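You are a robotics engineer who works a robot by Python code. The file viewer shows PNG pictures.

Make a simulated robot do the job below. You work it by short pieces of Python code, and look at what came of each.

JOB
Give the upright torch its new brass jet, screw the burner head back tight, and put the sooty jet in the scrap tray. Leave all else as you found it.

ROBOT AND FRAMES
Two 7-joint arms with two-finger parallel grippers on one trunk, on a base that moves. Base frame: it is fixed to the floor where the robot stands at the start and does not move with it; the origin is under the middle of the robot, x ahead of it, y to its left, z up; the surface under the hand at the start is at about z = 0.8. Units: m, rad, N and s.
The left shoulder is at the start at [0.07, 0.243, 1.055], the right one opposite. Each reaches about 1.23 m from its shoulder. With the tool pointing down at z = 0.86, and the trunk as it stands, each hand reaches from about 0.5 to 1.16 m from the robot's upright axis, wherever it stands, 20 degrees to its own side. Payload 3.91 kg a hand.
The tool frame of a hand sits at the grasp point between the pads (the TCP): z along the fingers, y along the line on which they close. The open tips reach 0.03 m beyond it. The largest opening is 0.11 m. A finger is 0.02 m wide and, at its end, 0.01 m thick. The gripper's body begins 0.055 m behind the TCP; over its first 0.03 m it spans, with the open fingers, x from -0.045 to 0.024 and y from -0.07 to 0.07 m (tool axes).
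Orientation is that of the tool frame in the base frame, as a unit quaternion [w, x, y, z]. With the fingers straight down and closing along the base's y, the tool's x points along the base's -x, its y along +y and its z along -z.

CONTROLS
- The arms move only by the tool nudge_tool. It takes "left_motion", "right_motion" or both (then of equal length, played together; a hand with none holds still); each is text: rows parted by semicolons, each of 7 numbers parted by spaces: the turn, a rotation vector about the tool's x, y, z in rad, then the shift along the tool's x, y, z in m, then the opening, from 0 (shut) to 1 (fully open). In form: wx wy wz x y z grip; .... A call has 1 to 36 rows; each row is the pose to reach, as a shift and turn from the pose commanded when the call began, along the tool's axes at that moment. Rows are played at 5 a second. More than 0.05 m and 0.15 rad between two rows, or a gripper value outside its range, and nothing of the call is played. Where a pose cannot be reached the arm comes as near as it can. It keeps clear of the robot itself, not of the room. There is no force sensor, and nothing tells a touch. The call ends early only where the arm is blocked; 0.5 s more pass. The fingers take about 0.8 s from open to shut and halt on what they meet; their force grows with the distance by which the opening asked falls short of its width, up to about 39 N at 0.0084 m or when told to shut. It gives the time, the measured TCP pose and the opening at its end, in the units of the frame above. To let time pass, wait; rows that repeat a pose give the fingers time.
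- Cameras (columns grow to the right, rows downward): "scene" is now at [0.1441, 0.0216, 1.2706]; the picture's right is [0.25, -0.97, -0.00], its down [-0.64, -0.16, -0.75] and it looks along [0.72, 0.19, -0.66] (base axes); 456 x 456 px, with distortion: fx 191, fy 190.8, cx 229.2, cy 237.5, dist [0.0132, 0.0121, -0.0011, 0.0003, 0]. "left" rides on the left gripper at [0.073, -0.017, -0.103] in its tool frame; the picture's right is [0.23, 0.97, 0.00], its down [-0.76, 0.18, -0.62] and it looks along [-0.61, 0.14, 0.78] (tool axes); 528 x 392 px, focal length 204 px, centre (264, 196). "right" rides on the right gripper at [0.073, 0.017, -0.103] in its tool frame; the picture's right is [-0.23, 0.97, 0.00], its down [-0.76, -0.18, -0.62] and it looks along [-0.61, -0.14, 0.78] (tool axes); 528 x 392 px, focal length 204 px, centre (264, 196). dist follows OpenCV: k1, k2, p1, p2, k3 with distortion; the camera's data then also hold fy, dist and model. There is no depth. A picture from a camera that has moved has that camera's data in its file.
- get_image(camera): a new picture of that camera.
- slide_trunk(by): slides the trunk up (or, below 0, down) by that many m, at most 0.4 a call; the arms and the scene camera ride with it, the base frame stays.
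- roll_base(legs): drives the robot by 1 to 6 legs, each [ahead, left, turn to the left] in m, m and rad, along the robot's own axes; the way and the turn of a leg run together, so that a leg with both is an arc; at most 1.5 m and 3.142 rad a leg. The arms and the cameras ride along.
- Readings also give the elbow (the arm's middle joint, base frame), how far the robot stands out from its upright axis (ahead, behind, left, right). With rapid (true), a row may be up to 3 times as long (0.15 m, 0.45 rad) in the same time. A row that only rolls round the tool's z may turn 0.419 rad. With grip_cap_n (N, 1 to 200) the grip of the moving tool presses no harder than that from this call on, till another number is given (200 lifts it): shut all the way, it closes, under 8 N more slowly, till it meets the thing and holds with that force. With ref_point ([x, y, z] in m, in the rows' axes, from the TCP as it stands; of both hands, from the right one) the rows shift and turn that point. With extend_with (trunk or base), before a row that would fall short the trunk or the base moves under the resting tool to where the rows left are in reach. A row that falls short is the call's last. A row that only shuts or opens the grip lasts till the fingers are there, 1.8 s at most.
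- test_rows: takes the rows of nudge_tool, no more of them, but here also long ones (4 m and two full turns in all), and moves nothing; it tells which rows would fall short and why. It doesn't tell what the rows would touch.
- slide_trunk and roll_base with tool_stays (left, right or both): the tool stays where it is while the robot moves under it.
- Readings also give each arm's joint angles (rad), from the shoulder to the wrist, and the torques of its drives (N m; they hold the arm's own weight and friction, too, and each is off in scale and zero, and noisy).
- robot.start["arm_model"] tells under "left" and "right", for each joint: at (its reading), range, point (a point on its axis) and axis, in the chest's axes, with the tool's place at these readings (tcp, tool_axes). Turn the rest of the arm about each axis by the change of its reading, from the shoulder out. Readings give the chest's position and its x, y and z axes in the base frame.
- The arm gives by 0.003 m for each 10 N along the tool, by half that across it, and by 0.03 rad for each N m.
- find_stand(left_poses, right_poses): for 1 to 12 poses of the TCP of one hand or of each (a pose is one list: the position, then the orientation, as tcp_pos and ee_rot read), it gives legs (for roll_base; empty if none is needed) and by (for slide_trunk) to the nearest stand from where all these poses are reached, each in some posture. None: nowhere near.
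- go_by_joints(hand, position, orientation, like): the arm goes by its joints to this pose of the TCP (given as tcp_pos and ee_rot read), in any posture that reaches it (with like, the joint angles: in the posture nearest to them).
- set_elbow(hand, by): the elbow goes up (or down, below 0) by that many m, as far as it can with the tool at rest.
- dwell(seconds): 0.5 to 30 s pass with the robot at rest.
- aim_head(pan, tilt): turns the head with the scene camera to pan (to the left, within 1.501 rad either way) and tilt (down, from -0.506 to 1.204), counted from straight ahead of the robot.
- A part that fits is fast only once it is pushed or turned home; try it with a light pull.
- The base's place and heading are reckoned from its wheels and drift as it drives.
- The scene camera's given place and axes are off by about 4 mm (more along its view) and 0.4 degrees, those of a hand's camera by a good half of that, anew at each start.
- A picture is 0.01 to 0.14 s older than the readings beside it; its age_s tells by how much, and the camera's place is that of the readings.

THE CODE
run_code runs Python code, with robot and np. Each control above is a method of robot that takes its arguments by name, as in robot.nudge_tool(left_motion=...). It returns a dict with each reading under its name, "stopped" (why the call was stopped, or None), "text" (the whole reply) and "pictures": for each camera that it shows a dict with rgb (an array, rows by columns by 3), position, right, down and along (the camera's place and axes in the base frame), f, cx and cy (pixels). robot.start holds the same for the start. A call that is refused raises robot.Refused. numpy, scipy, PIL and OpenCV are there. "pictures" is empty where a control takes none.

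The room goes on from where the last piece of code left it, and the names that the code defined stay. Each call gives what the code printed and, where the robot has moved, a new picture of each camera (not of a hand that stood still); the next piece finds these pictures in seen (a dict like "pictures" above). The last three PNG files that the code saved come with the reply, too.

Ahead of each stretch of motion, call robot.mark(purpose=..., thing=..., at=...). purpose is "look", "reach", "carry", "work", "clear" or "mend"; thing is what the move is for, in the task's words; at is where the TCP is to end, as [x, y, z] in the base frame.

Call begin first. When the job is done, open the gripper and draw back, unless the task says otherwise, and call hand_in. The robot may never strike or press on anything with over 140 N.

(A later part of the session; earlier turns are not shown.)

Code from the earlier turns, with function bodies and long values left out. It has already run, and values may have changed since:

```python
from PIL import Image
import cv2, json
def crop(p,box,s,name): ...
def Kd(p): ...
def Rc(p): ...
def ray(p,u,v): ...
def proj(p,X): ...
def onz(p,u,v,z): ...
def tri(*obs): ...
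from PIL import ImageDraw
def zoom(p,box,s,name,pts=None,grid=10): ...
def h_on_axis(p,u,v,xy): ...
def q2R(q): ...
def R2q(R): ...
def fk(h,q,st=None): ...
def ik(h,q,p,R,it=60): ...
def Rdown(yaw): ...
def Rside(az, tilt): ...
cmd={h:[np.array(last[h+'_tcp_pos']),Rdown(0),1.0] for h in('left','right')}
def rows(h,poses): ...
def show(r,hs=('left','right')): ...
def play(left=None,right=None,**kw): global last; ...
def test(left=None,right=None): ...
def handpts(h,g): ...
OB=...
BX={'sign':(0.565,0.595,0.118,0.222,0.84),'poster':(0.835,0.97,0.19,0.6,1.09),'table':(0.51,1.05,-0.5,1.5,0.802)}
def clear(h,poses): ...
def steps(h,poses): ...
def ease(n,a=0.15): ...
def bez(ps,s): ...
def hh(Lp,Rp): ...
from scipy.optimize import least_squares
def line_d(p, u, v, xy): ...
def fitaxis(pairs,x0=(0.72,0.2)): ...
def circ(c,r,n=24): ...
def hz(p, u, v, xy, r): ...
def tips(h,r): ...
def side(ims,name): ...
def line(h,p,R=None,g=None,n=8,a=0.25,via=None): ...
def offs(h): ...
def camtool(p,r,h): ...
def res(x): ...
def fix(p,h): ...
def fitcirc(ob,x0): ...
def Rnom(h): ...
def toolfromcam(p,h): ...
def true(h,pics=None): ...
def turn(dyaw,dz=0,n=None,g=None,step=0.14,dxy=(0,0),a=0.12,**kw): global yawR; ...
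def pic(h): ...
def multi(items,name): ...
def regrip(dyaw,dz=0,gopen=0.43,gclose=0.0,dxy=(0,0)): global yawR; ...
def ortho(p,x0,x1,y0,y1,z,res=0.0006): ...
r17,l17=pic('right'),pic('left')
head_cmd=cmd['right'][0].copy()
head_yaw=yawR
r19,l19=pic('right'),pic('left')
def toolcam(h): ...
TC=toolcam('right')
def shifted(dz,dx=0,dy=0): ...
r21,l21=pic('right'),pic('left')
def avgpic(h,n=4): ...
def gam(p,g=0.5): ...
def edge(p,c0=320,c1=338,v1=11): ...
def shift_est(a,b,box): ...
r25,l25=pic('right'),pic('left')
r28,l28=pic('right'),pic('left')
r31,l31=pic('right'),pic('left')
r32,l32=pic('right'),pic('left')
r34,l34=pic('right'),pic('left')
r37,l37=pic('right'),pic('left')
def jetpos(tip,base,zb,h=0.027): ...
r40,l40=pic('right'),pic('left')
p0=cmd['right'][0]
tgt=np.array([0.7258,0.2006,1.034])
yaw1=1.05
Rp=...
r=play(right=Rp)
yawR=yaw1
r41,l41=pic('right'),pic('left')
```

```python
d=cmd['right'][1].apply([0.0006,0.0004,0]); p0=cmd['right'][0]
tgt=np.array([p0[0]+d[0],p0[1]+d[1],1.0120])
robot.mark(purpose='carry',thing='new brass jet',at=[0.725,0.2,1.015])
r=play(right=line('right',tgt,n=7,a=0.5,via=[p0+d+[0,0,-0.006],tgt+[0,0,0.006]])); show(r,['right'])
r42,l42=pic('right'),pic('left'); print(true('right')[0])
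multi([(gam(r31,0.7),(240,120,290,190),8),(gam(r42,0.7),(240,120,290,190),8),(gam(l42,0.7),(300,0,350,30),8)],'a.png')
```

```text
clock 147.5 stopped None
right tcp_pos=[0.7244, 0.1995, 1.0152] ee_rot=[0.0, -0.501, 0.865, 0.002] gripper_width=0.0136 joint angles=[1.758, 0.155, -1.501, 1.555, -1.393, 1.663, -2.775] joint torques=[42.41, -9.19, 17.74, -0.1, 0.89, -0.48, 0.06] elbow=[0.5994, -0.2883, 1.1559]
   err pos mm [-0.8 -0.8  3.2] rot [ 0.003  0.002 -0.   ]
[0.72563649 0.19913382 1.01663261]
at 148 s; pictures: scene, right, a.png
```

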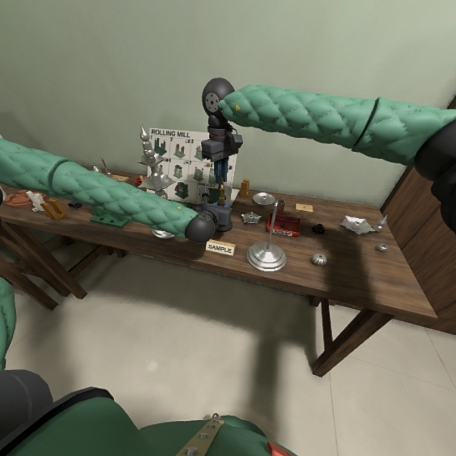

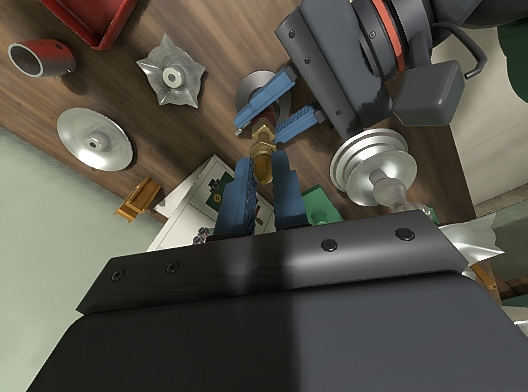

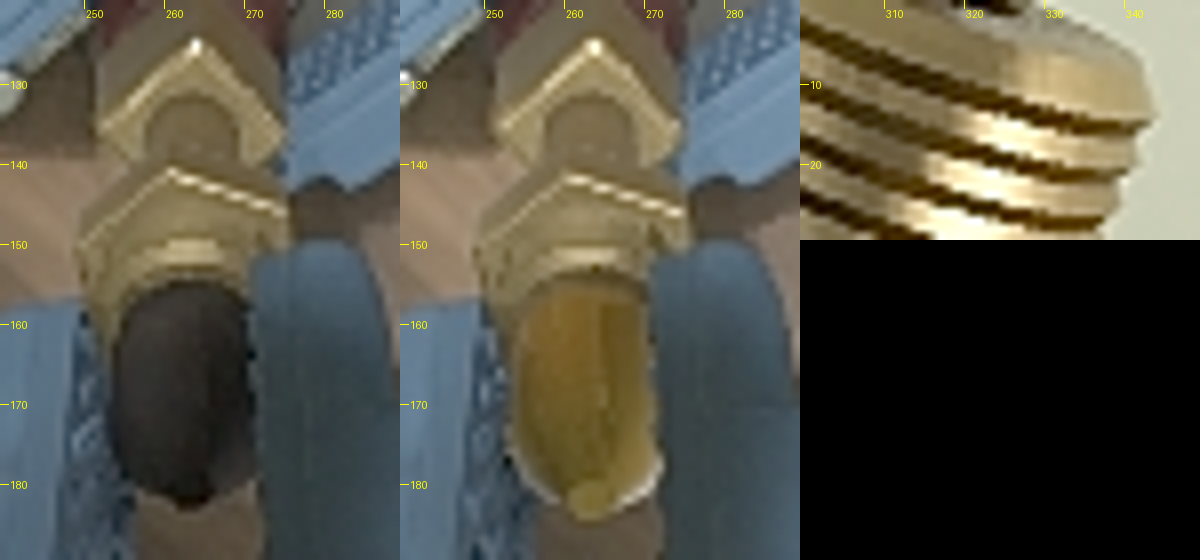

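```python
robot.mark(purpose='work',thing='new brass jet (screw in)',at=[0.725,0.2,1.013])
def stroke(dyaw,dz,**kw):
    # one call holds 36 rows of up to 0.15 rad; pure rolls may be larger
    global yawR
    p0,_,g0=cmd['right']; n=int(np.ceil(abs(dyaw)/0.19*1.1))
    ps=[(p0+[0,0,dz*s],Rdown(yawR+dyaw*s),g0) for s in ease(n,0.1)]
    r=play(right=ps,**kw); yawR+=dyaw; return r
try:
    r=stroke(-5.8,-0.0007)
except robot.Refused as e:
    print('refused',e)
show(r,['right'])
r43,l43=pic('right'),pic('left'); print(true('right')[0])
multi([(gam(r32,0.7),(240,120,290,190),8),(gam(r43,0.7),(240,120,290,190),8),(gam(l43,0.7),(300,0,350,30),8)],'a.png')
```

```text
clock 154.7 stopped None
right tcp_pos=[0.7246, 0.1996, 1.0151] ee_rot=[0.001, -0.693, 0.721, -0.001] gripper_width=0.0136 joint angles=[2.217, 0.049, -2.08, 1.555, -0.874, 1.203, 2.81] joint torques=[40.41, -2.0, 16.59, -8.67, 0.79, -0.54, -0.07] elbow=[0.514, -0.2348, 1.3658]
   err pos mm [-0.6 -0.7  3.8] rot [-0.    -0.003 -0.002]
[0.72527418 0.19866364 1.01522704]
at 155 s; pictures: scene, right, a.png
```

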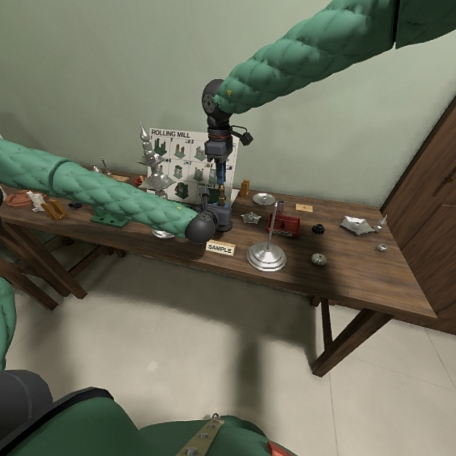

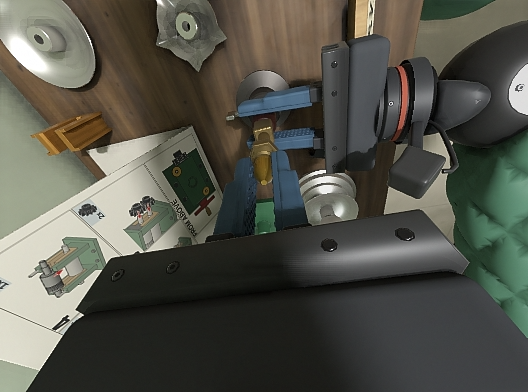

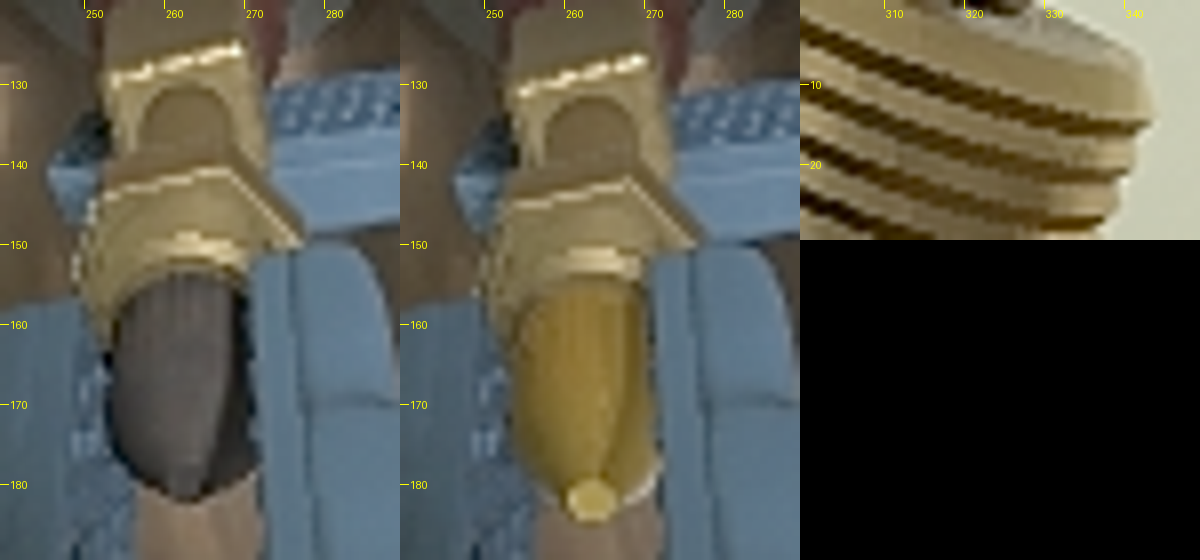

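```python
r=regrip(5.8,dz=0.0012,gopen=0.25); show(r,['right'])
r44,l44=pic('right'),pic('left')
r=stroke(-5.8,-0.0015); show(r,['right'])
r45,l45=pic('right'),pic('left')
multi([(gam(r44,0.7),(240,120,290,190),8),(gam(r45,0.7),(240,120,290,190),8),(gam(l45,0.7),(300,0,350,30),8)],'a.png')
multi([(gam(l28),(305,0,350,15),12),(gam(l45),(305,0,350,15),12)],'b.png')
```

```text
clock 159.2 stopped None
right tcp_pos=[0.7248, 0.1999, 1.0141] ee_rot=[-0.003, -0.502, 0.865, 0.001] gripper_width=0.0139 joint angles=[1.761, 0.154, -1.51, 1.553, -1.389, 1.662, -2.78] joint torques=[49.61, -5.47, 22.57, -3.15, 0.12, -0.23, 0.02] elbow=[0.5995, -0.2897, 1.1586]
   err pos mm [-0.4 -0.4  1.6] rot [-0.001  0.006  0.002]
clock 166.3 stopped None
right tcp_pos=[0.7255, 0.1991, 1.0137] ee_rot=[0.001, -0.693, 0.721, -0.002] gripper_width=0.0139 joint angles=[2.206, 0.052, -2.07, 1.557, -0.89, 1.208, 2.82] joint torques=[41.91, -1.86, 16.66, -7.69, 0.52, -0.54, 0.14] elbow=[0.5149, -0.2379, 1.3641]
   err pos mm [ 0.3 -1.2  2.7] rot [-0.001 -0.004 -0.002]
at 166 s; pictures: scene, a.png, b.png
```

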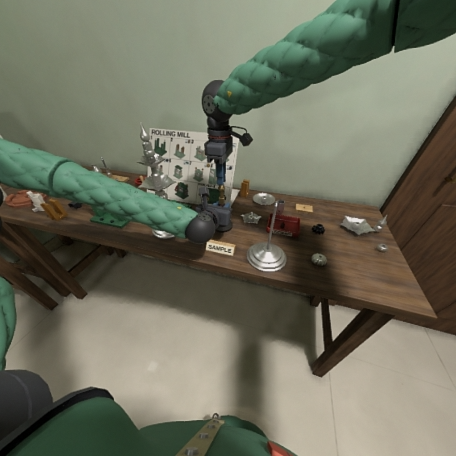

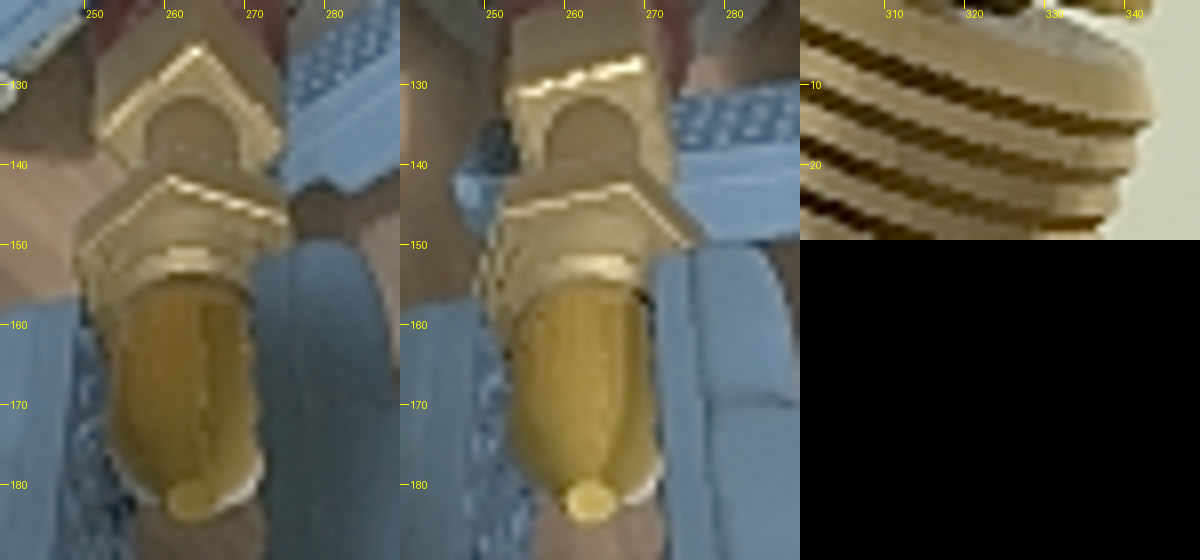

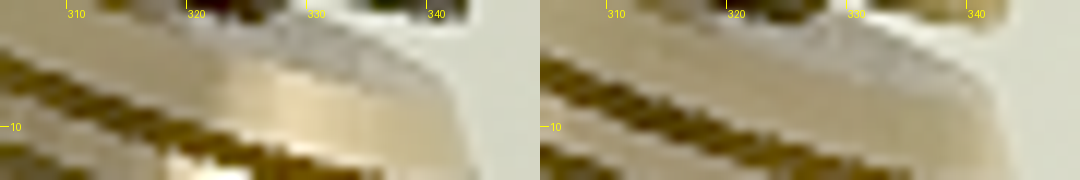

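```python
r=regrip(5.8,dz=0.0008,gopen=0.25); show(r,['right'])
r=stroke(-5.8,-0.0013); show(r,['right'])
r46,l46=pic('right'),pic('left')
multi([(gam(l21),(305,0,350,15),12),(gam(l46),(305,0,350,15),12)],'a.png')
multi([(gam(l25),(305,0,350,15),12),(gam(l46,1),(305,0,350,15),12)],'b.png')
```

```text
clock 171.3 stopped None
right tcp_pos=[0.7247, 0.1993, 1.0144] ee_rot=[0.0, -0.501, 0.866, -0.001] gripper_width=0.0139 joint angles=[1.752, 0.154, -1.497, 1.555, -1.4, 1.67, -2.773] joint torques=[47.21, -5.3, 21.16, -5.03, 0.09, -0.31, 0.05] elbow=[0.601, -0.2896, 1.1564]
   err pos mm [-0.5 -1.   2.6] rot [-0.002 -0.001 -0.001]
clock 178.4 stopped None
right tcp_pos=[0.7244, 0.1985, 1.0126] ee_rot=[0.0, -0.693, 0.721, -0.002] gripper_width=0.0139 joint angles=[2.19, 0.059, -2.051, 1.557, -0.913, 1.223, 2.836] joint torques=[40.86, -2.6, 19.45, -8.66, 0.55, -0.26, -0.01] elbow=[0.5213, -0.2434, 1.3572]
   err pos mm [-0.8 -1.8  2.1] rot [-0.003 -0.003 -0.002]
at 178 s; pictures: scene, a.png, b.png
```

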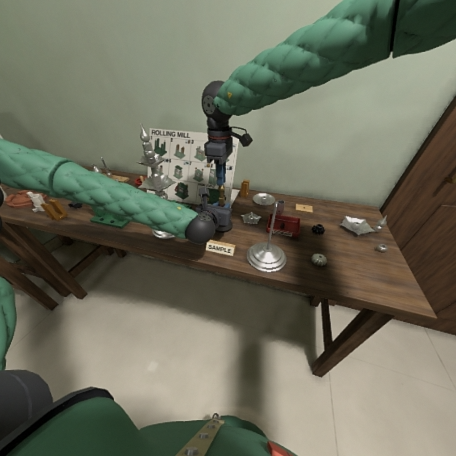

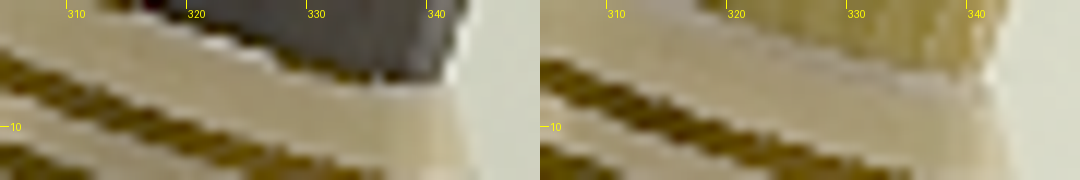

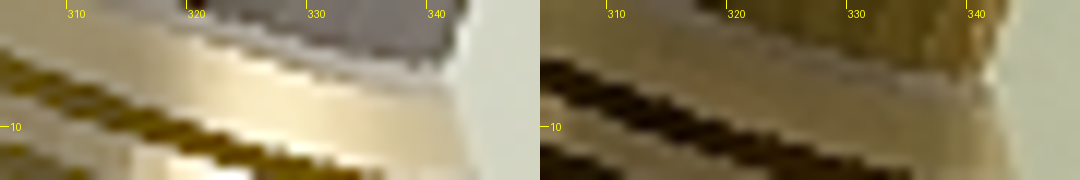

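```python
def stat(r,h='right'):
    e=(q2R(r[h+'_ee_rot'])*cmd[h][1].inv()).as_rotvec()
    return dict(yaw=round(yawR,2),lag=round(e[2],4),t7=r[h+'_joint torques'][6],z=r[h+'_tcp_pos'][2],j7=r[h+'_joint angles'][6],stopped=r['stopped'])
r=regrip(3.0,dz=0.0006,gopen=0.25); print(stat(r))
LS=[]
for d,n in((-1.25,10),(-0.5,5)):
    r=turn(d,d*0.00025,n=n); print(stat(r)); LS.append((pic('left'),pic('right')))
multi([(gam(l,0.8),(305,0,350,15),12) for l,_ in LS],'a.png')
multi([(gam(rr,0.8),(245,140,285,190),10) for _,rr in LS],'b.png')
```

```text
{'yaw': -1.75, 'lag': np.float64(0.0007), 't7': -0.06, 'z': 1.0135, 'j7': -0.012, 'stopped': None}
{'yaw': -3.0, 'lag': np.float64(0.0046), 't7': 0.18, 'z': 1.0125, 'j7': 1.192, 'stopped': None}
{'yaw': -3.5, 'lag': np.float64(0.0025), 't7': -0.15, 'z': 1.0123, 'j7': 1.67, 'stopped': None}
at 186 s; pictures: scene, right, a.png, b.png
```

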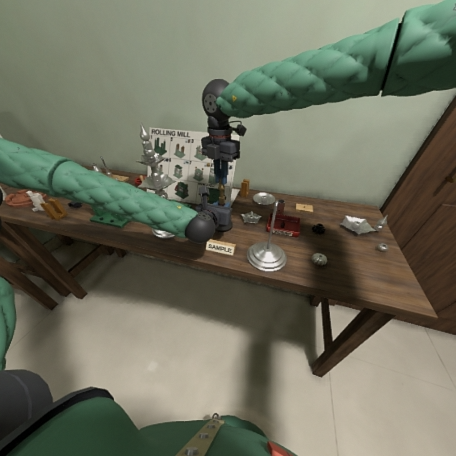

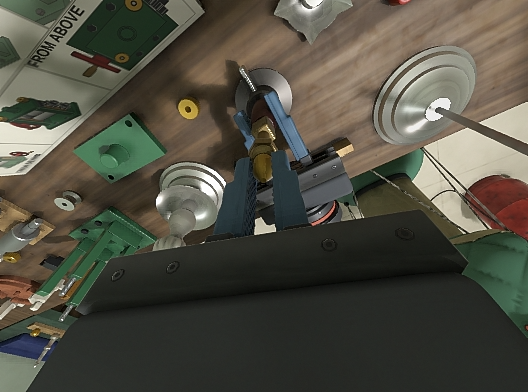

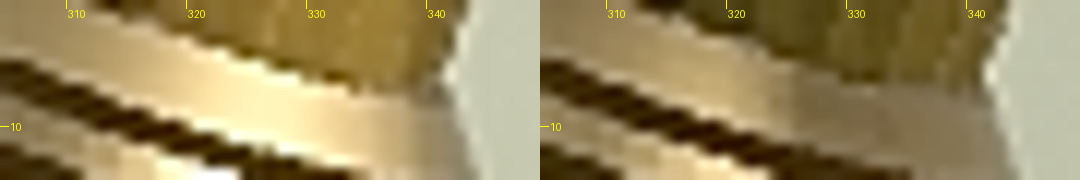

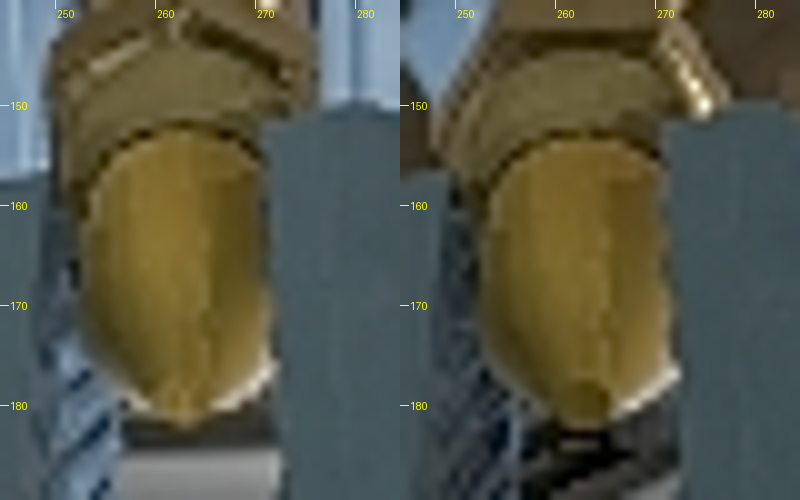

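```python
r=turn(-0.5,-0.0001,n=5); print(stat(r)); LS.append((pic('left'),pic('right'))); show(r)
multi([(gam(l,0.8),(305,0,350,15),12) for l,_ in LS[-2:]],'a.png')
multi([(gam(rr,0.8),(245,140,285,190),10) for _,rr in LS[-2:]],'b.png')
```

```text
{'yaw': -4.0, 'lag': np.float64(0.0071), 't7': 0.11, 'z': 1.0126, 'j7': 2.133, 'stopped': None}
clock 187.0 stopped None
left tcp_pos=[0.7174, 0.2014, 0.8944] ee_rot=[0.017, 0.781, -0.021, 0.624] gripper_width=0.0271 joint angles=[1.868, 0.92, -2.185, 2.356, -0.019, -1.297, -1.225] joint torques=[48.26, -5.52, 17.06, -0.89, -1.0, -0.91, -0.07] elbow=[0.4125, 0.6526, 1.137]
   err pos mm [-0.3 -0.8  1.1] rot [-0.     0.003 -0.004]
right tcp_pos=[0.7246, 0.1999, 1.0126] ee_rot=[-0.002, 0.911, -0.413, -0.002] gripper_width=0.014 joint angles=[2.101, 0.103, -1.936, 1.557, -1.025, 1.306, 2.133] joint torques=[46.17, -0.57, 15.77, -6.18, 0.44, 0.89, 0.11] elbow=[0.5455, -0.2624, 1.3158]
   err pos mm [-0.6 -0.4  2. ] rot [0.005 0.002 0.007]
at 187 s; pictures: scene, right, a.png, b.png
```

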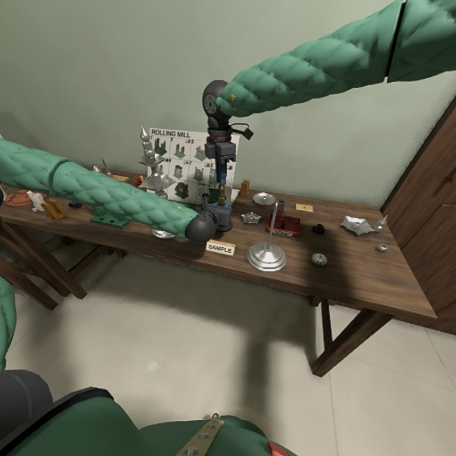

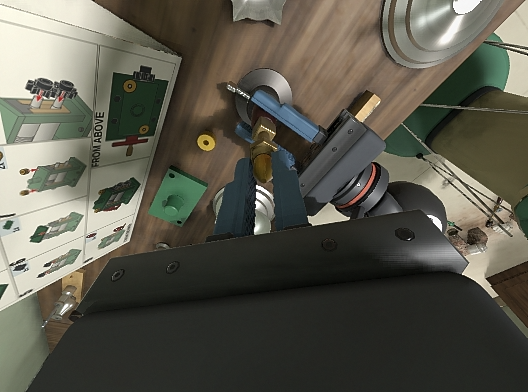

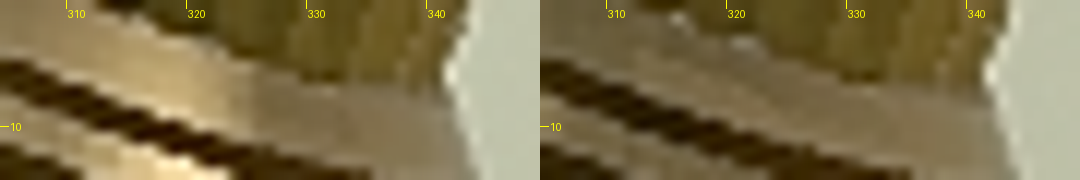

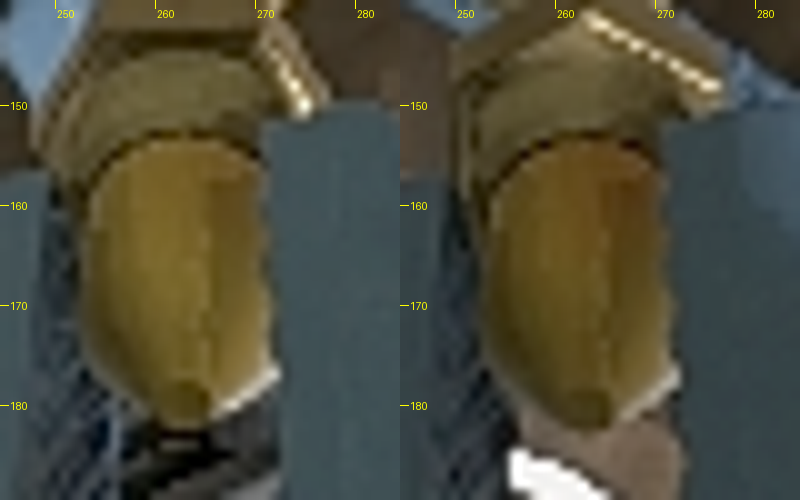

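```python
def enh(p,box):
    a=p['rgb'][box[1]:box[3],box[0]:box[2]].astype(float).sum(2); a=np.log(a+5); a=a-cv2.GaussianBlur(a,(0,0),2.5)
    return cv2.resize(np.clip(128+a*600,0,255).astype(np.uint8),None,fx=20,fy=20,interpolation=cv2.INTER_NEAREST)
Image.fromarray(np.vstack([enh(l,(308,0,348,9)) for l in[l46]+[l for l,_ in LS]])).save('a.png')
ts=[robot.dwell(seconds=0.5)['right_joint torques'][6] for _ in range(6)]; print(ts,np.mean(ts))
```

```text
[0.05, 0.35, 0.2, -0.07, 0.11, 0.15] 0.13166666666666668
at 190 s; pictures: scene, a.png
```

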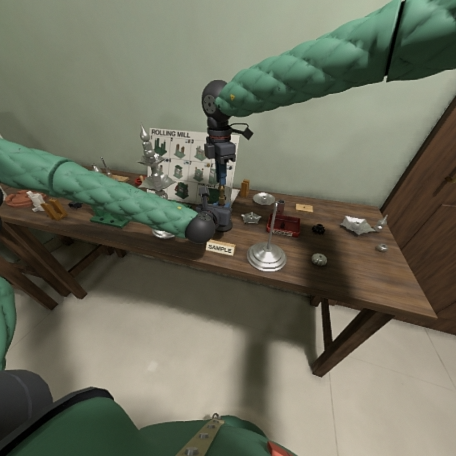

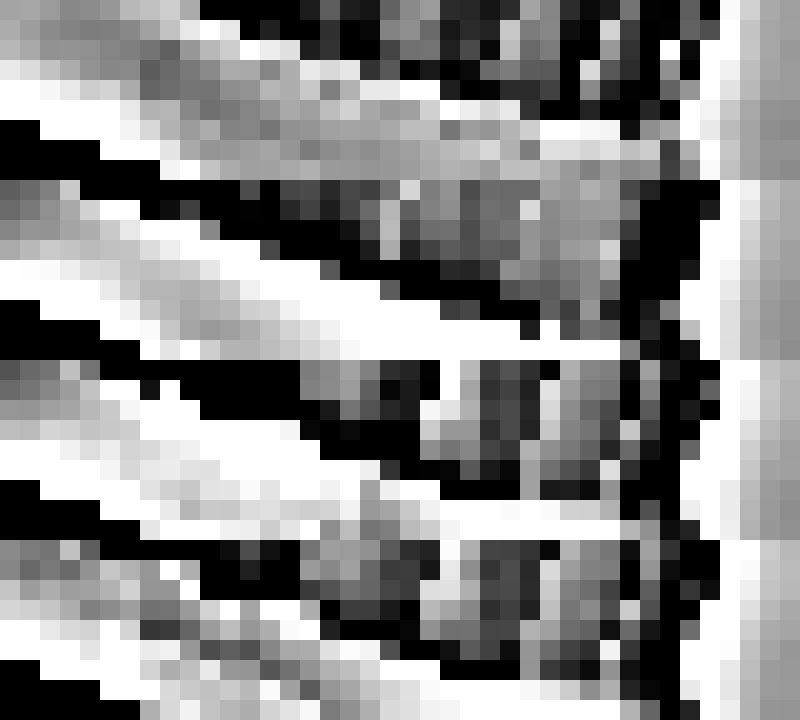

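```python
lA=pic('left')
robot.mark(purpose='work',thing='new brass jet (light pull)',at=[0.725,0.2,1.013])
r=play(right=line('right',cmd['right'][0]+[0,0,0.004],n=3,a=0)); show(r,['right'])
lB=pic('left')
multi([(gam(lA,0.8),(305,0,350,15),12),(gam(lB,0.8),(305,0,350,15),12)],'a.png')
```

```text
clock 190.7 stopped None
right tcp_pos=[0.7246, 0.2, 1.0126] ee_rot=[0.001, 0.909, -0.416, 0.001] gripper_width=0.0139 joint angles=[2.107, 0.101, -1.939, 1.559, -1.026, 1.307, 2.145] joint torques=[49.7, 0.72, 22.1, -9.97, 0.47, 0.59, 0.16] elbow=[0.5444, -0.2609, 1.3215]
   err pos mm [-0.6 -0.3 -2. ] rot [-0.003 -0.001  0.   ]
at 191 s; pictures: scene, a.png
```

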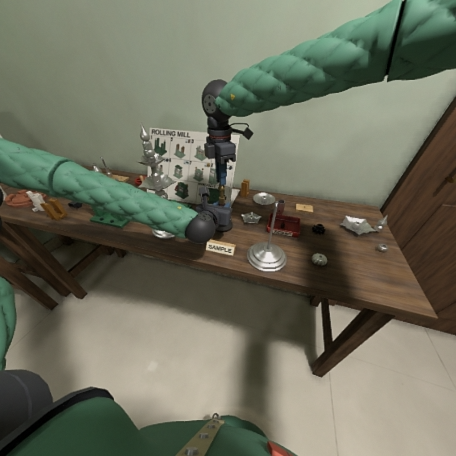

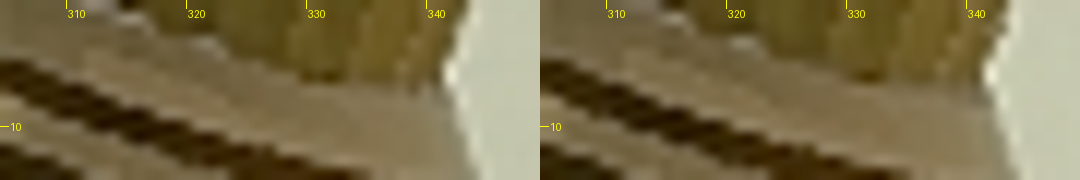

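```python
OB['torch']=(0.7248,0.2,0.012,1.006)
p0=cmd['right'][0]; R0=cmd['right'][1]
robot.mark(purpose='clear',thing='new brass jet',at=[0.725,0.2,1.05])
r=play(right=[(p0,R0,0.30)])
robot.mark(purpose='reach',thing='burner head',at=[0.871,-0.013,0.845])
tgt=np.array([head_cmd[0],head_cmd[1],0.897]); yaw1=head_yaw; n=20
Rp=[(bez([p0,p0+[0,0,0.06],p0+[0,0,0.085],[0.77,0.09,1.09],[tgt[0],tgt[1],1.04],[tgt[0],tgt[1],0.95],tgt],s),Rdown(yawR+(yaw1-yawR)*t),0.30+0.17*s) for s,t in zip(ease(n,0.3),ease(n,0.15))]
print(steps('right',Rp),clear('right',Rp),min(hh([cmd['left']]*len(Rp),Rp)),[p.round(3) for p,_,_ in Rp[:7]]); test(right=Rp)
r=play(right=Rp); yawR=yaw1; show(r,['right'])
r47,l47=pic('right'),pic('left'); print(true('right')[0])
multi([(gam(r47,0.7),(215,100,315,200),8),(gam(l47,0.7),(300,0,350,30),8)],'a.png')
```

```text
(np.float64(0.0336), 0.1201) {'lampbase': (0.179, 0), 'lampmid': (0.109, 0), 'lampup': (0.092, 2), 'lamptop': (0.117, 3), 'rod': (0.161, 0), 'rodbase': (0.174, 19), 'torch': (0.007, 0), 'dish': (0.049, 19), 'star': (0.079, 19), 'head': (0.012, 19), 'oldjet': (0.068, 19), 'sign': (0.182, 0), 'poster': (0.042, 0), 'table': (0.065, 19), 'tray': (0.042, 19)} 0.048 [array([0.725, 0.2  , 1.02 ]), array([0.725, 0.2  , 1.028]), array([0.726, 0.199, 1.039]), array([0.727, 0.197, 1.051]), array([0.73 , 0.191, 1.062]), array([0.736, 0.179, 1.071]), array([0.745, 0.162, 1.075])]
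every row is in reach
clock 195.8 stopped None
right tcp_pos=[0.8705, -0.0133, 0.899] ee_rot=[0.002, 0.798, 0.602, 0.0] gripper_width=0.0508 joint angles=[1.782, 0.401, -1.806, 1.468, -1.374, 1.438, -0.262] joint torques=[51.67, -10.12, 22.82, -4.24, 0.06, -0.21, -0.07] elbow=[0.5704, -0.4211, 1.1539]
   err pos mm [-1.5 -1.3  2. ] rot [-0.003 -0.002  0.001]
[ 0.87241199 -0.01213006  0.89915116]
at 196 s; pictures: scene, right, a.png
```

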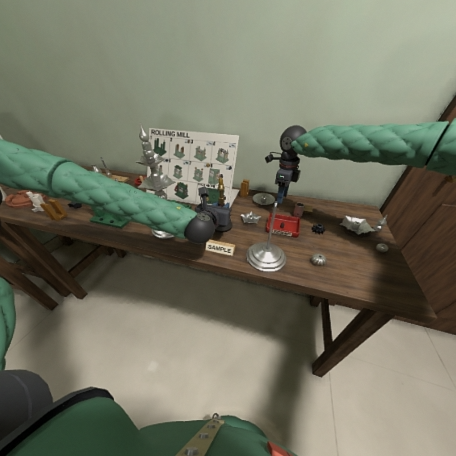

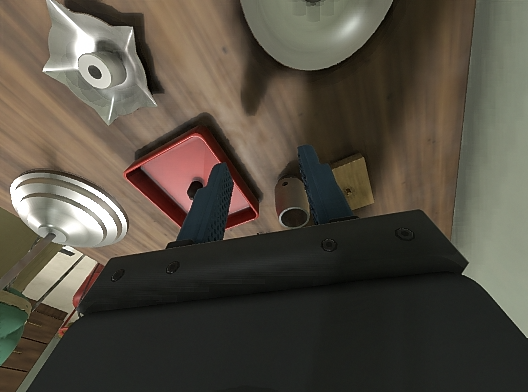

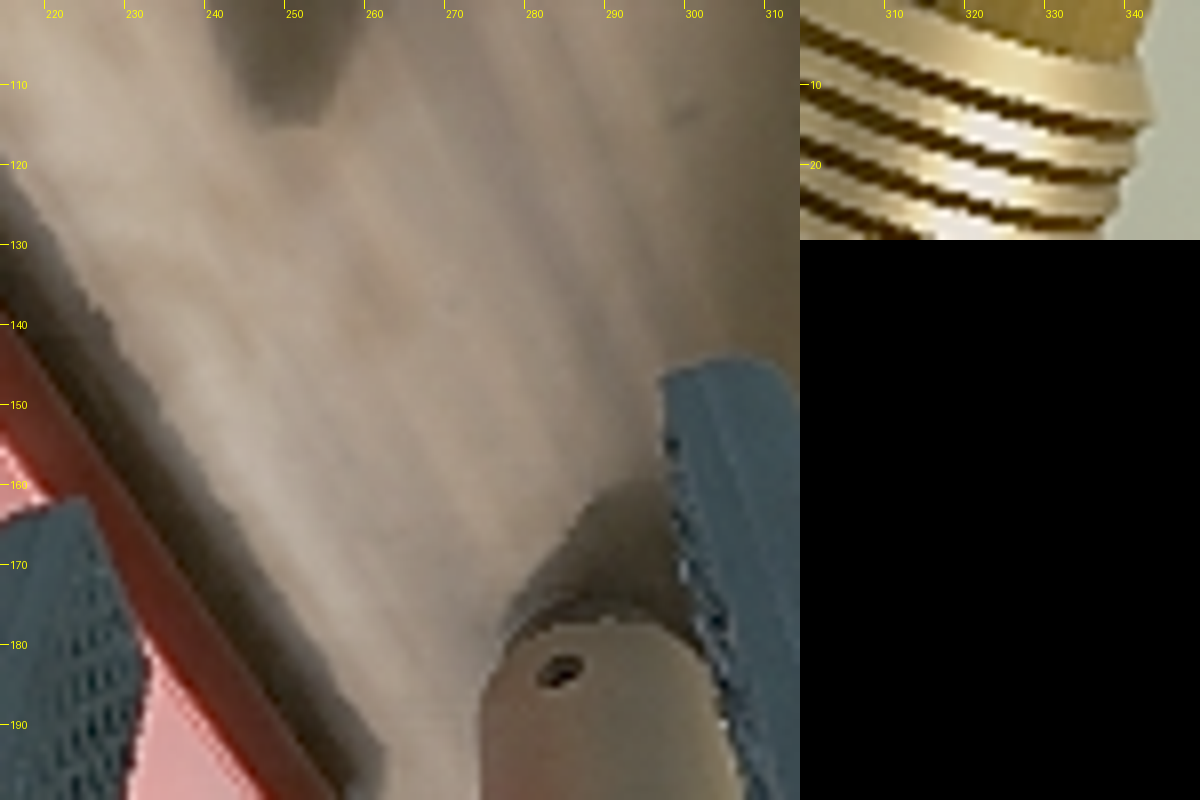

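```python
seq=[('19',l19),('34',l34),('37',l37),('41',l41),('43',l43),('45',l45),('46',l46),('B',lB),('47',l47)]
box=(360,115,480,195); ims=[]
for n,p in seq:
    im=Image.fromarray(p['rgb']).crop(box).resize((360,240),Image.BICUBIC); ImageDraw.Draw(im).text((3,3),n,fill='yellow'); ims.append(np.array(im))
Image.fromarray(np.vstack([np.hstack(ims[i:i+3]) for i in(0,3,6)])).save('a.png')
multi([(gam(r47,0.7),(255,140,385,240),8)],'b.png')
```

```text
at 196 s; pictures: a.png, b.png
```

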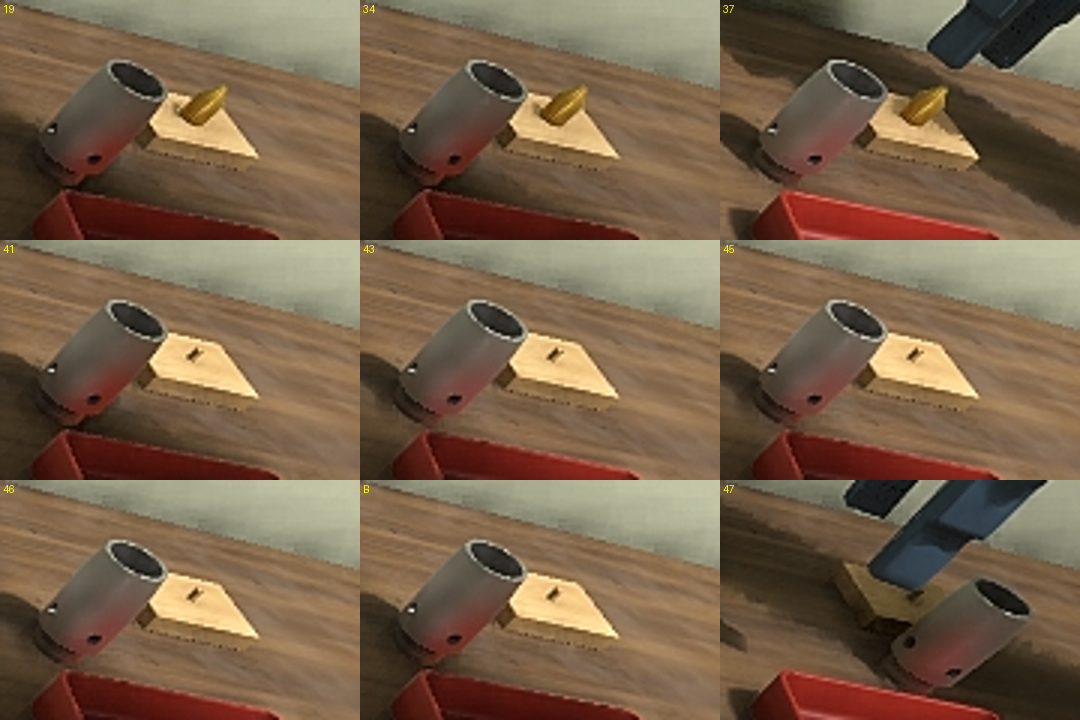

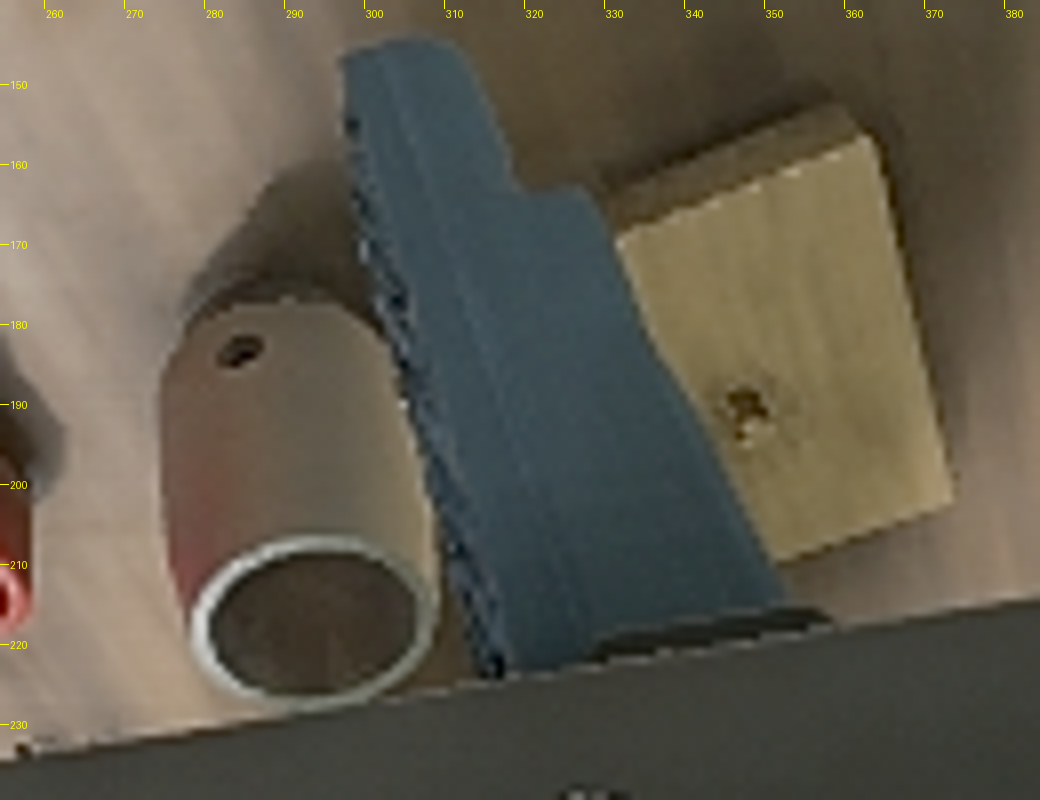

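```python
r48,l48=avgpic('right'),avgpic('left')
print('change since',np.abs(r48['rgb'][170:230,270:312].astype(int)-r47['rgb'][170:230,270:312]).mean())
multi([(gam(r48,0.7),(265,165,325,235),9),(gam(l48,0.7),(405,135,480,195),8)],'a.png')
f=fix(r48,'right')
print(fitcirc([(f,[(278.2,218),(309.3,215.5),(294,206.2),(293.5,228.3)]),(fix(l48,'left'),[(444.3,151),(463.3,158.5)])],[0.872,-0.085,0.857,0.015]))
print(onz(f,293.7,217.2,0.8572), onz(TC,293.7,217.2,0.899-0.8572))
multi([(gam(r17,0.6),(225,135,305,230),8)],'b.png')
```

```text
change since 1.069047619047619
(array([ 0.8667, -0.0818,  0.8621,  0.0158]), array([-1. , -0.1,  1.6, -3.6, -1.3,  4.5]))
[ 0.86701751 -0.08368057  0.8572    ] [-0.0698053   0.01423921  0.0418    ]
at 196 s; pictures: a.png, b.png
```

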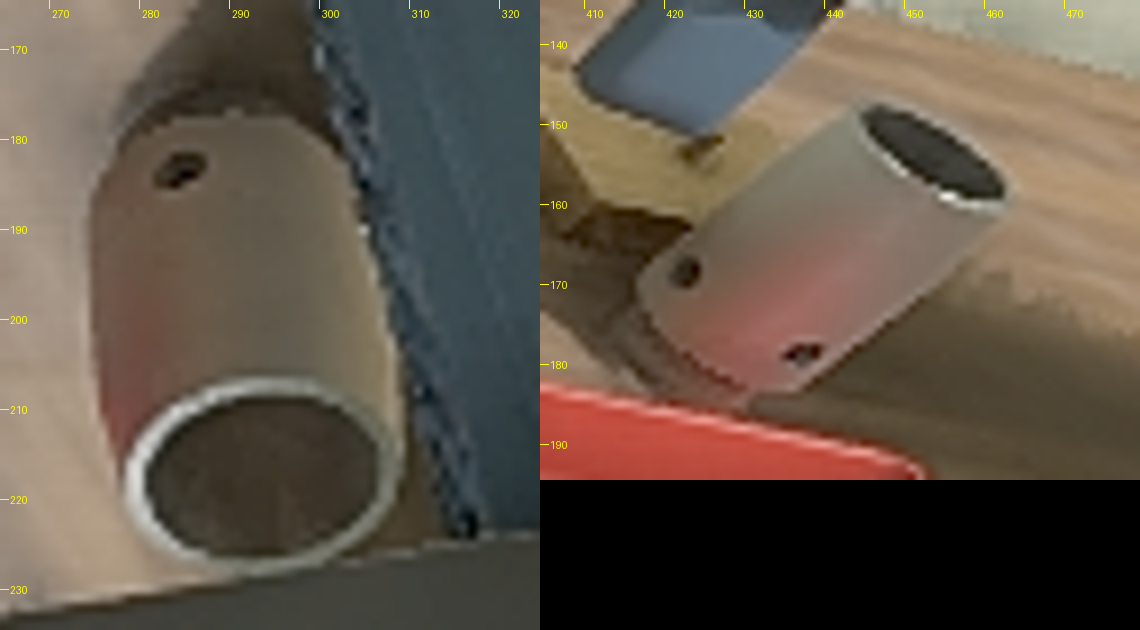

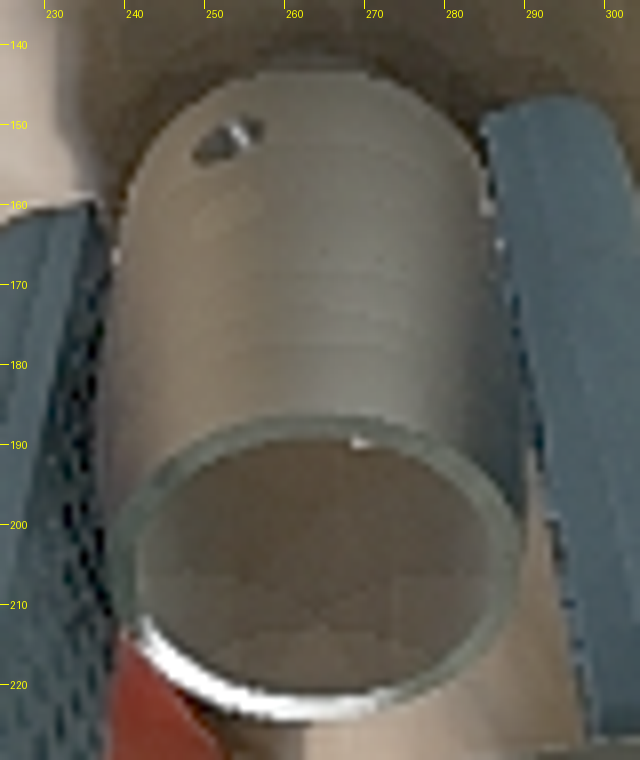

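```python
H2=np.array([0.8668,-0.0835]); OB['head']=(*H2,0.018,0.858); BX['block']=(0.897,0.951,-0.152,-0.079,0.813)
robot.mark(purpose='reach',thing='burner head',at=[0.867,-0.084,0.845])
tgt=np.array([H2[0]+0.001,H2[1]+0.0008,0.893]); yaw1=-0.1; p0=cmd['right'][0]; n=14
Rp=[(bez([p0,(p0+tgt)/2+[0,0,0.012],tgt],s),Rdown(yawR+(yaw1-yawR)*s),0.47+0.03*s) for s in ease(n,0.15)]
print(steps('right',Rp),clear('right',Rp)); test(right=Rp)
r=play(right=Rp); yawR=yaw1; show(r,['right'])
r49,l49=pic('right'),pic('left'); print(true('right')[0])
multi([(gam(r49,0.7),(220,105,310,195),9)],'a.png')
```

```text
(np.float64(0.0059), 0.1399) {'lampbase': (0.341, 2), 'lampmid': (0.315, 2), 'lampup': (0.335, 2), 'lamptop': (0.365, 2), 'rod': (0.179, 13), 'rodbase': (0.177, 0), 'torch': (0.169, 4), 'dish': (0.049, 0), 'star': (0.082, 0), 'head': (0.008, 11), 'oldjet': (0.067, 1), 'sign': (0.259, 0), 'poster': (0.107, 0), 'table': (0.061, 13), 'tray': (0.042, 0), 'block': (0.055, 13)}
every row is in reach
clock 199.1 stopped None
right tcp_pos=[0.866, -0.0826, 0.8938] ee_rot=[-0.001, 0.051, 0.999, -0.001] gripper_width=0.0549 joint angles=[1.728, 0.522, -1.735, 1.529, -1.438, 1.489, -2.049] joint torques=[52.1, -6.63, 22.68, -2.35, 0.23, -0.23, -0.12] elbow=[0.5539, -0.4792, 1.1295]
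   err pos mm [-1.8  0.1  0.8] rot [-0.002  0.002 -0.002]
[ 0.86846894 -0.08323557  0.89478619]
at 199 s; pictures: scene, right, a.png
```

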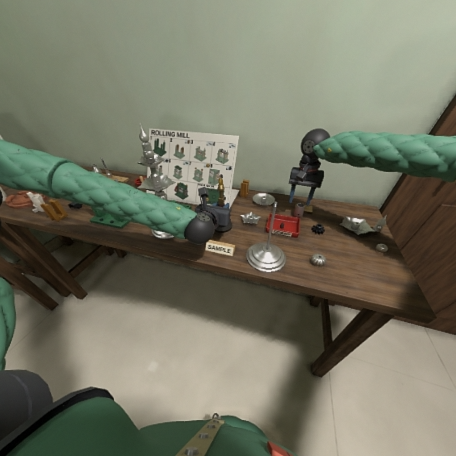

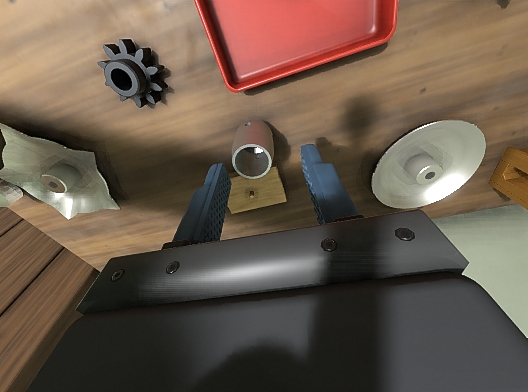

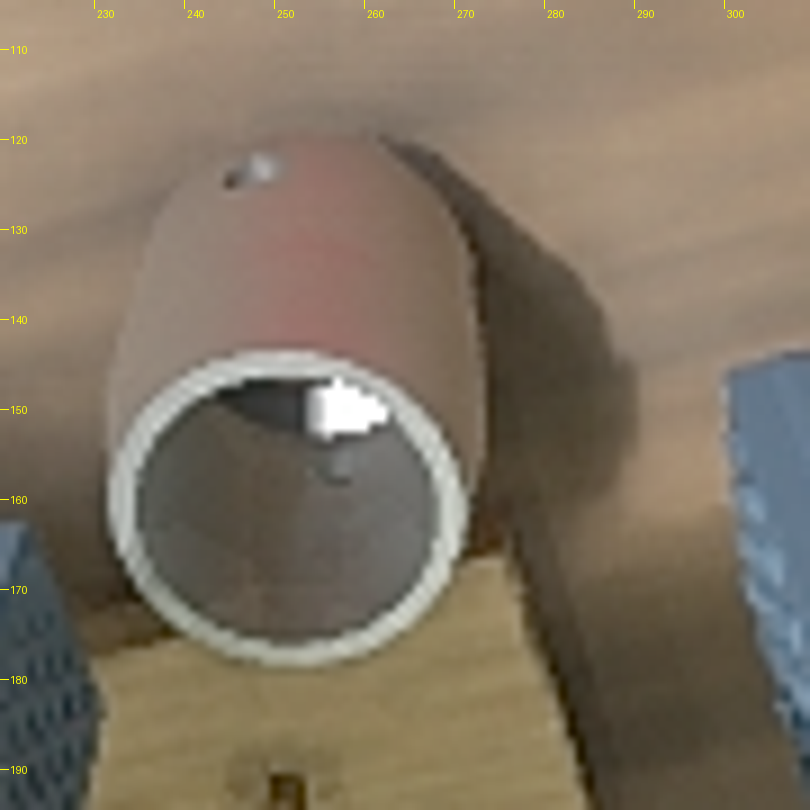

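```python
l49b=pic('left'); r49b=pic('right')
multi([(gam(l48,0.7),(405,135,485,200),5),(gam(l49,0.7),(405,135,485,200),5),(gam(l49b,0.7),(405,135,485,200),5)],'a.png')
def rimfit(pts,r_=None):
    def f(x):
        return [(np.hypot(*(onz(TC,u,v,x[2])[:2]-x[:2]))-(r_ or x[3]))*1e3 for u,v in pts]+[ (x[3]-0.015)*1e-3]
    s=least_squares(f,[0,0,0.02,0.015],x_scale=0.001); return (s.x*1e3).round(2),s.fun.round(2)
rim49=[(231.5,160.5),(271.5,161.5),(251,143.4),(252,178.5)]
rim17=[(238.8,206.5),(289.7,203.5),(264,186),(263,224.7)]
print('r17',rimfit(rim17,0.0147)); print('r49',rimfit(rim49,0.0147))
for z in(0.036,0.038,0.04): print(z,[(onz(TC,*p,z)*1e3).round(1)[:2].tolist() for p in rim49])
for z in(-0.0115,-0.0135): print(z,[(onz(TC,*p,z)*1e3).round(1)[:2].tolist() for p in rim17])
print(onz(fix(r49,'right'),251.5,161,0.8572))
```

```text
r17 (array([ -1.7 ,   0.37, -14.26,  15.  ]), array([-0.06, -0.06,  0.07,  0.05,  0.  ]))
r49 (array([ 3.89, -7.94, 31.84, 15.  ]), array([ 0.08,  0.08, -0.09, -0.08,  0.  ]))
0.036 [[6.4, -23.2], [-1.4, 6.2], [16.3, -5.1], [-12.9, -12.4]]
0.038 [[5.4, -23.8], [-2.4, 6.0], [15.5, -5.5], [-14.2, -12.8]]
0.04 [[4.5, -24.4], [-3.5, 5.8], [14.7, -5.8], [-15.4, -13.3]]
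-0.0115 [[-0.3, -14.8], [-4.9, 14.9], [10.8, 3.1], [-18.7, -4.4]]
-0.0135 [[1.3, -14.1], [-3.2, 15.0], [12.2, 3.5], [-16.6, -3.9]]
[ 0.86583395 -0.09202041  0.8572    ]
at 199 s; pictures: a.png
```

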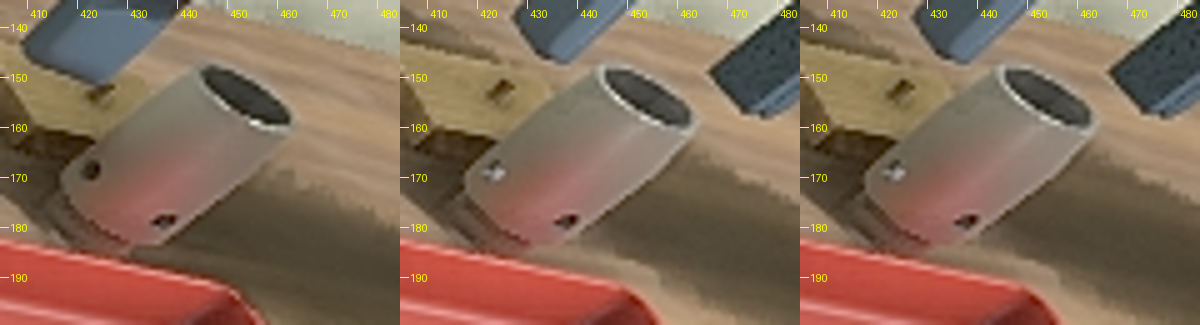

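```python
f48,f49,g49=fix(r48,'right'),fix(r49,'right'),fix(l49,'left')
print('rim centre',tri((f48,293.7,217.2),(f49,251.5,161)),tri((f48,293.7,217.2),(f49,251.5,161),(g49,453.8,154.2)))
print('before',tri((fix(l19,'left'),405.2,141.5),(fix(r40,'right'),469.5,107.5)))
def headmodel(c,zb=0.801):
    return np.vstack([circ([*c,zb+z],r_,20) for z,r_ in((0,0.013),(0.0127,0.0172),(0.0565,0.0148))])
c=[0.8655,-0.0915]
multi([(gam(r48,0.7),(265,165,325,235),7,proj(f48,headmodel(c))),(gam(r49,0.7),(222,112,282,182),7,proj(f49,headmodel(c))),(gam(l49,0.7),(410,135,470,195),7,proj(g49,headmodel(c)))],'a.png')
```

```text
rim centre (array([ 0.8665, -0.0915,  0.8518]), [0.0024, 0.0024]) (array([ 0.8655, -0.0908,  0.8558]), [0.0042, 0.0017, 0.003])
before (array([ 0.8702, -0.0114,  0.8593]), [0.0002, 0.0002])
at 199 s; pictures: a.png
```

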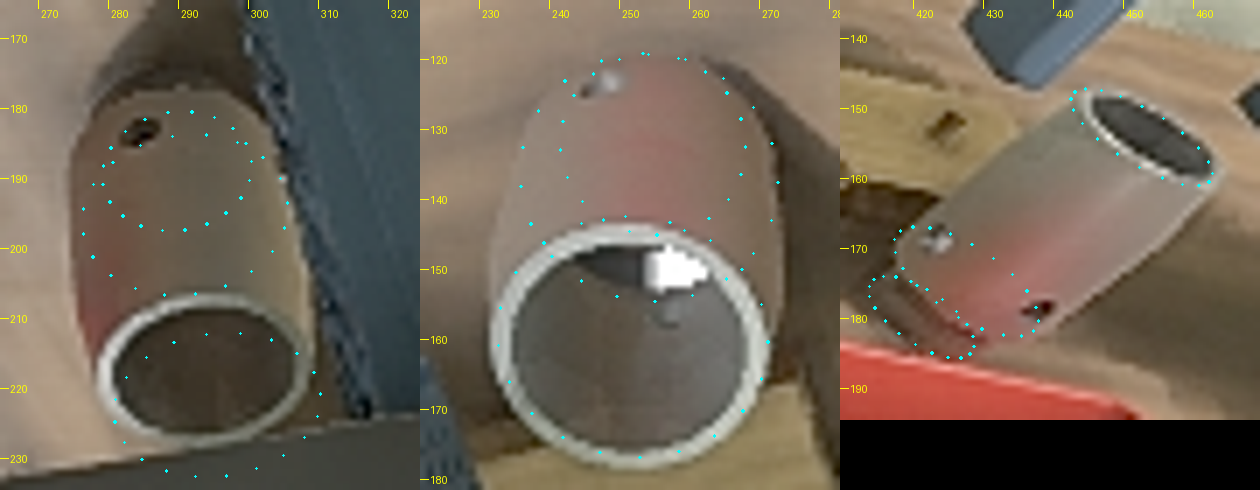

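```python
K_=np.array([[0.9499,-0.0814,0.8128],[0.9479,-0.1509,0.8125],[0.9009,-0.0805,0.8125],[0.898,-0.1505,0.8125],[0.924,-0.1157,0.8125]])
print('r48',proj(f48,K_).round(1).tolist(),'seen (363.3,156.7),(374,202)')
print('r49',proj(f49,K_).round(1).tolist())
print(proj(g49,[[0.867,-0.0837,0.8575],[0.8655,-0.0915,0.8575]]).round(1))
print(shift_est(l48,l49,(440,145,468,165)))
print(r47['position'],r48['position'],r47['along'],r48['along'],r47['age_s'],r48['age_s'])
multi([(gam(r48,0.7),(255,140,385,240),5,proj(f48,K_)),(gam(r49,0.7),(215,150,305,225),6,proj(f49,K_))],'a.png')
```

```text
r48 [[361.8, 157.1], [372.8, 202.6], [316.1, 175.9], [332.7, 216.8], [345.6, 190.1]] seen (363.3,156.7),(374,202)
r49 [[287.8, 200.3], [232.9, 212.9], [276.4, 165.3], [214.3, 181.2], [252.5, 191.0]]
[[447.5 152.3]
 [452.5 153.9]]
[0.43 0.13]
[0.9085 0.0538 1.002 ] [0.9085 0.0538 1.002 ] [-0.3007 -0.5473 -0.781 ] [-0.3007 -0.5473 -0.781 ] 0.049 0.049
at 199 s; pictures: a.png
```

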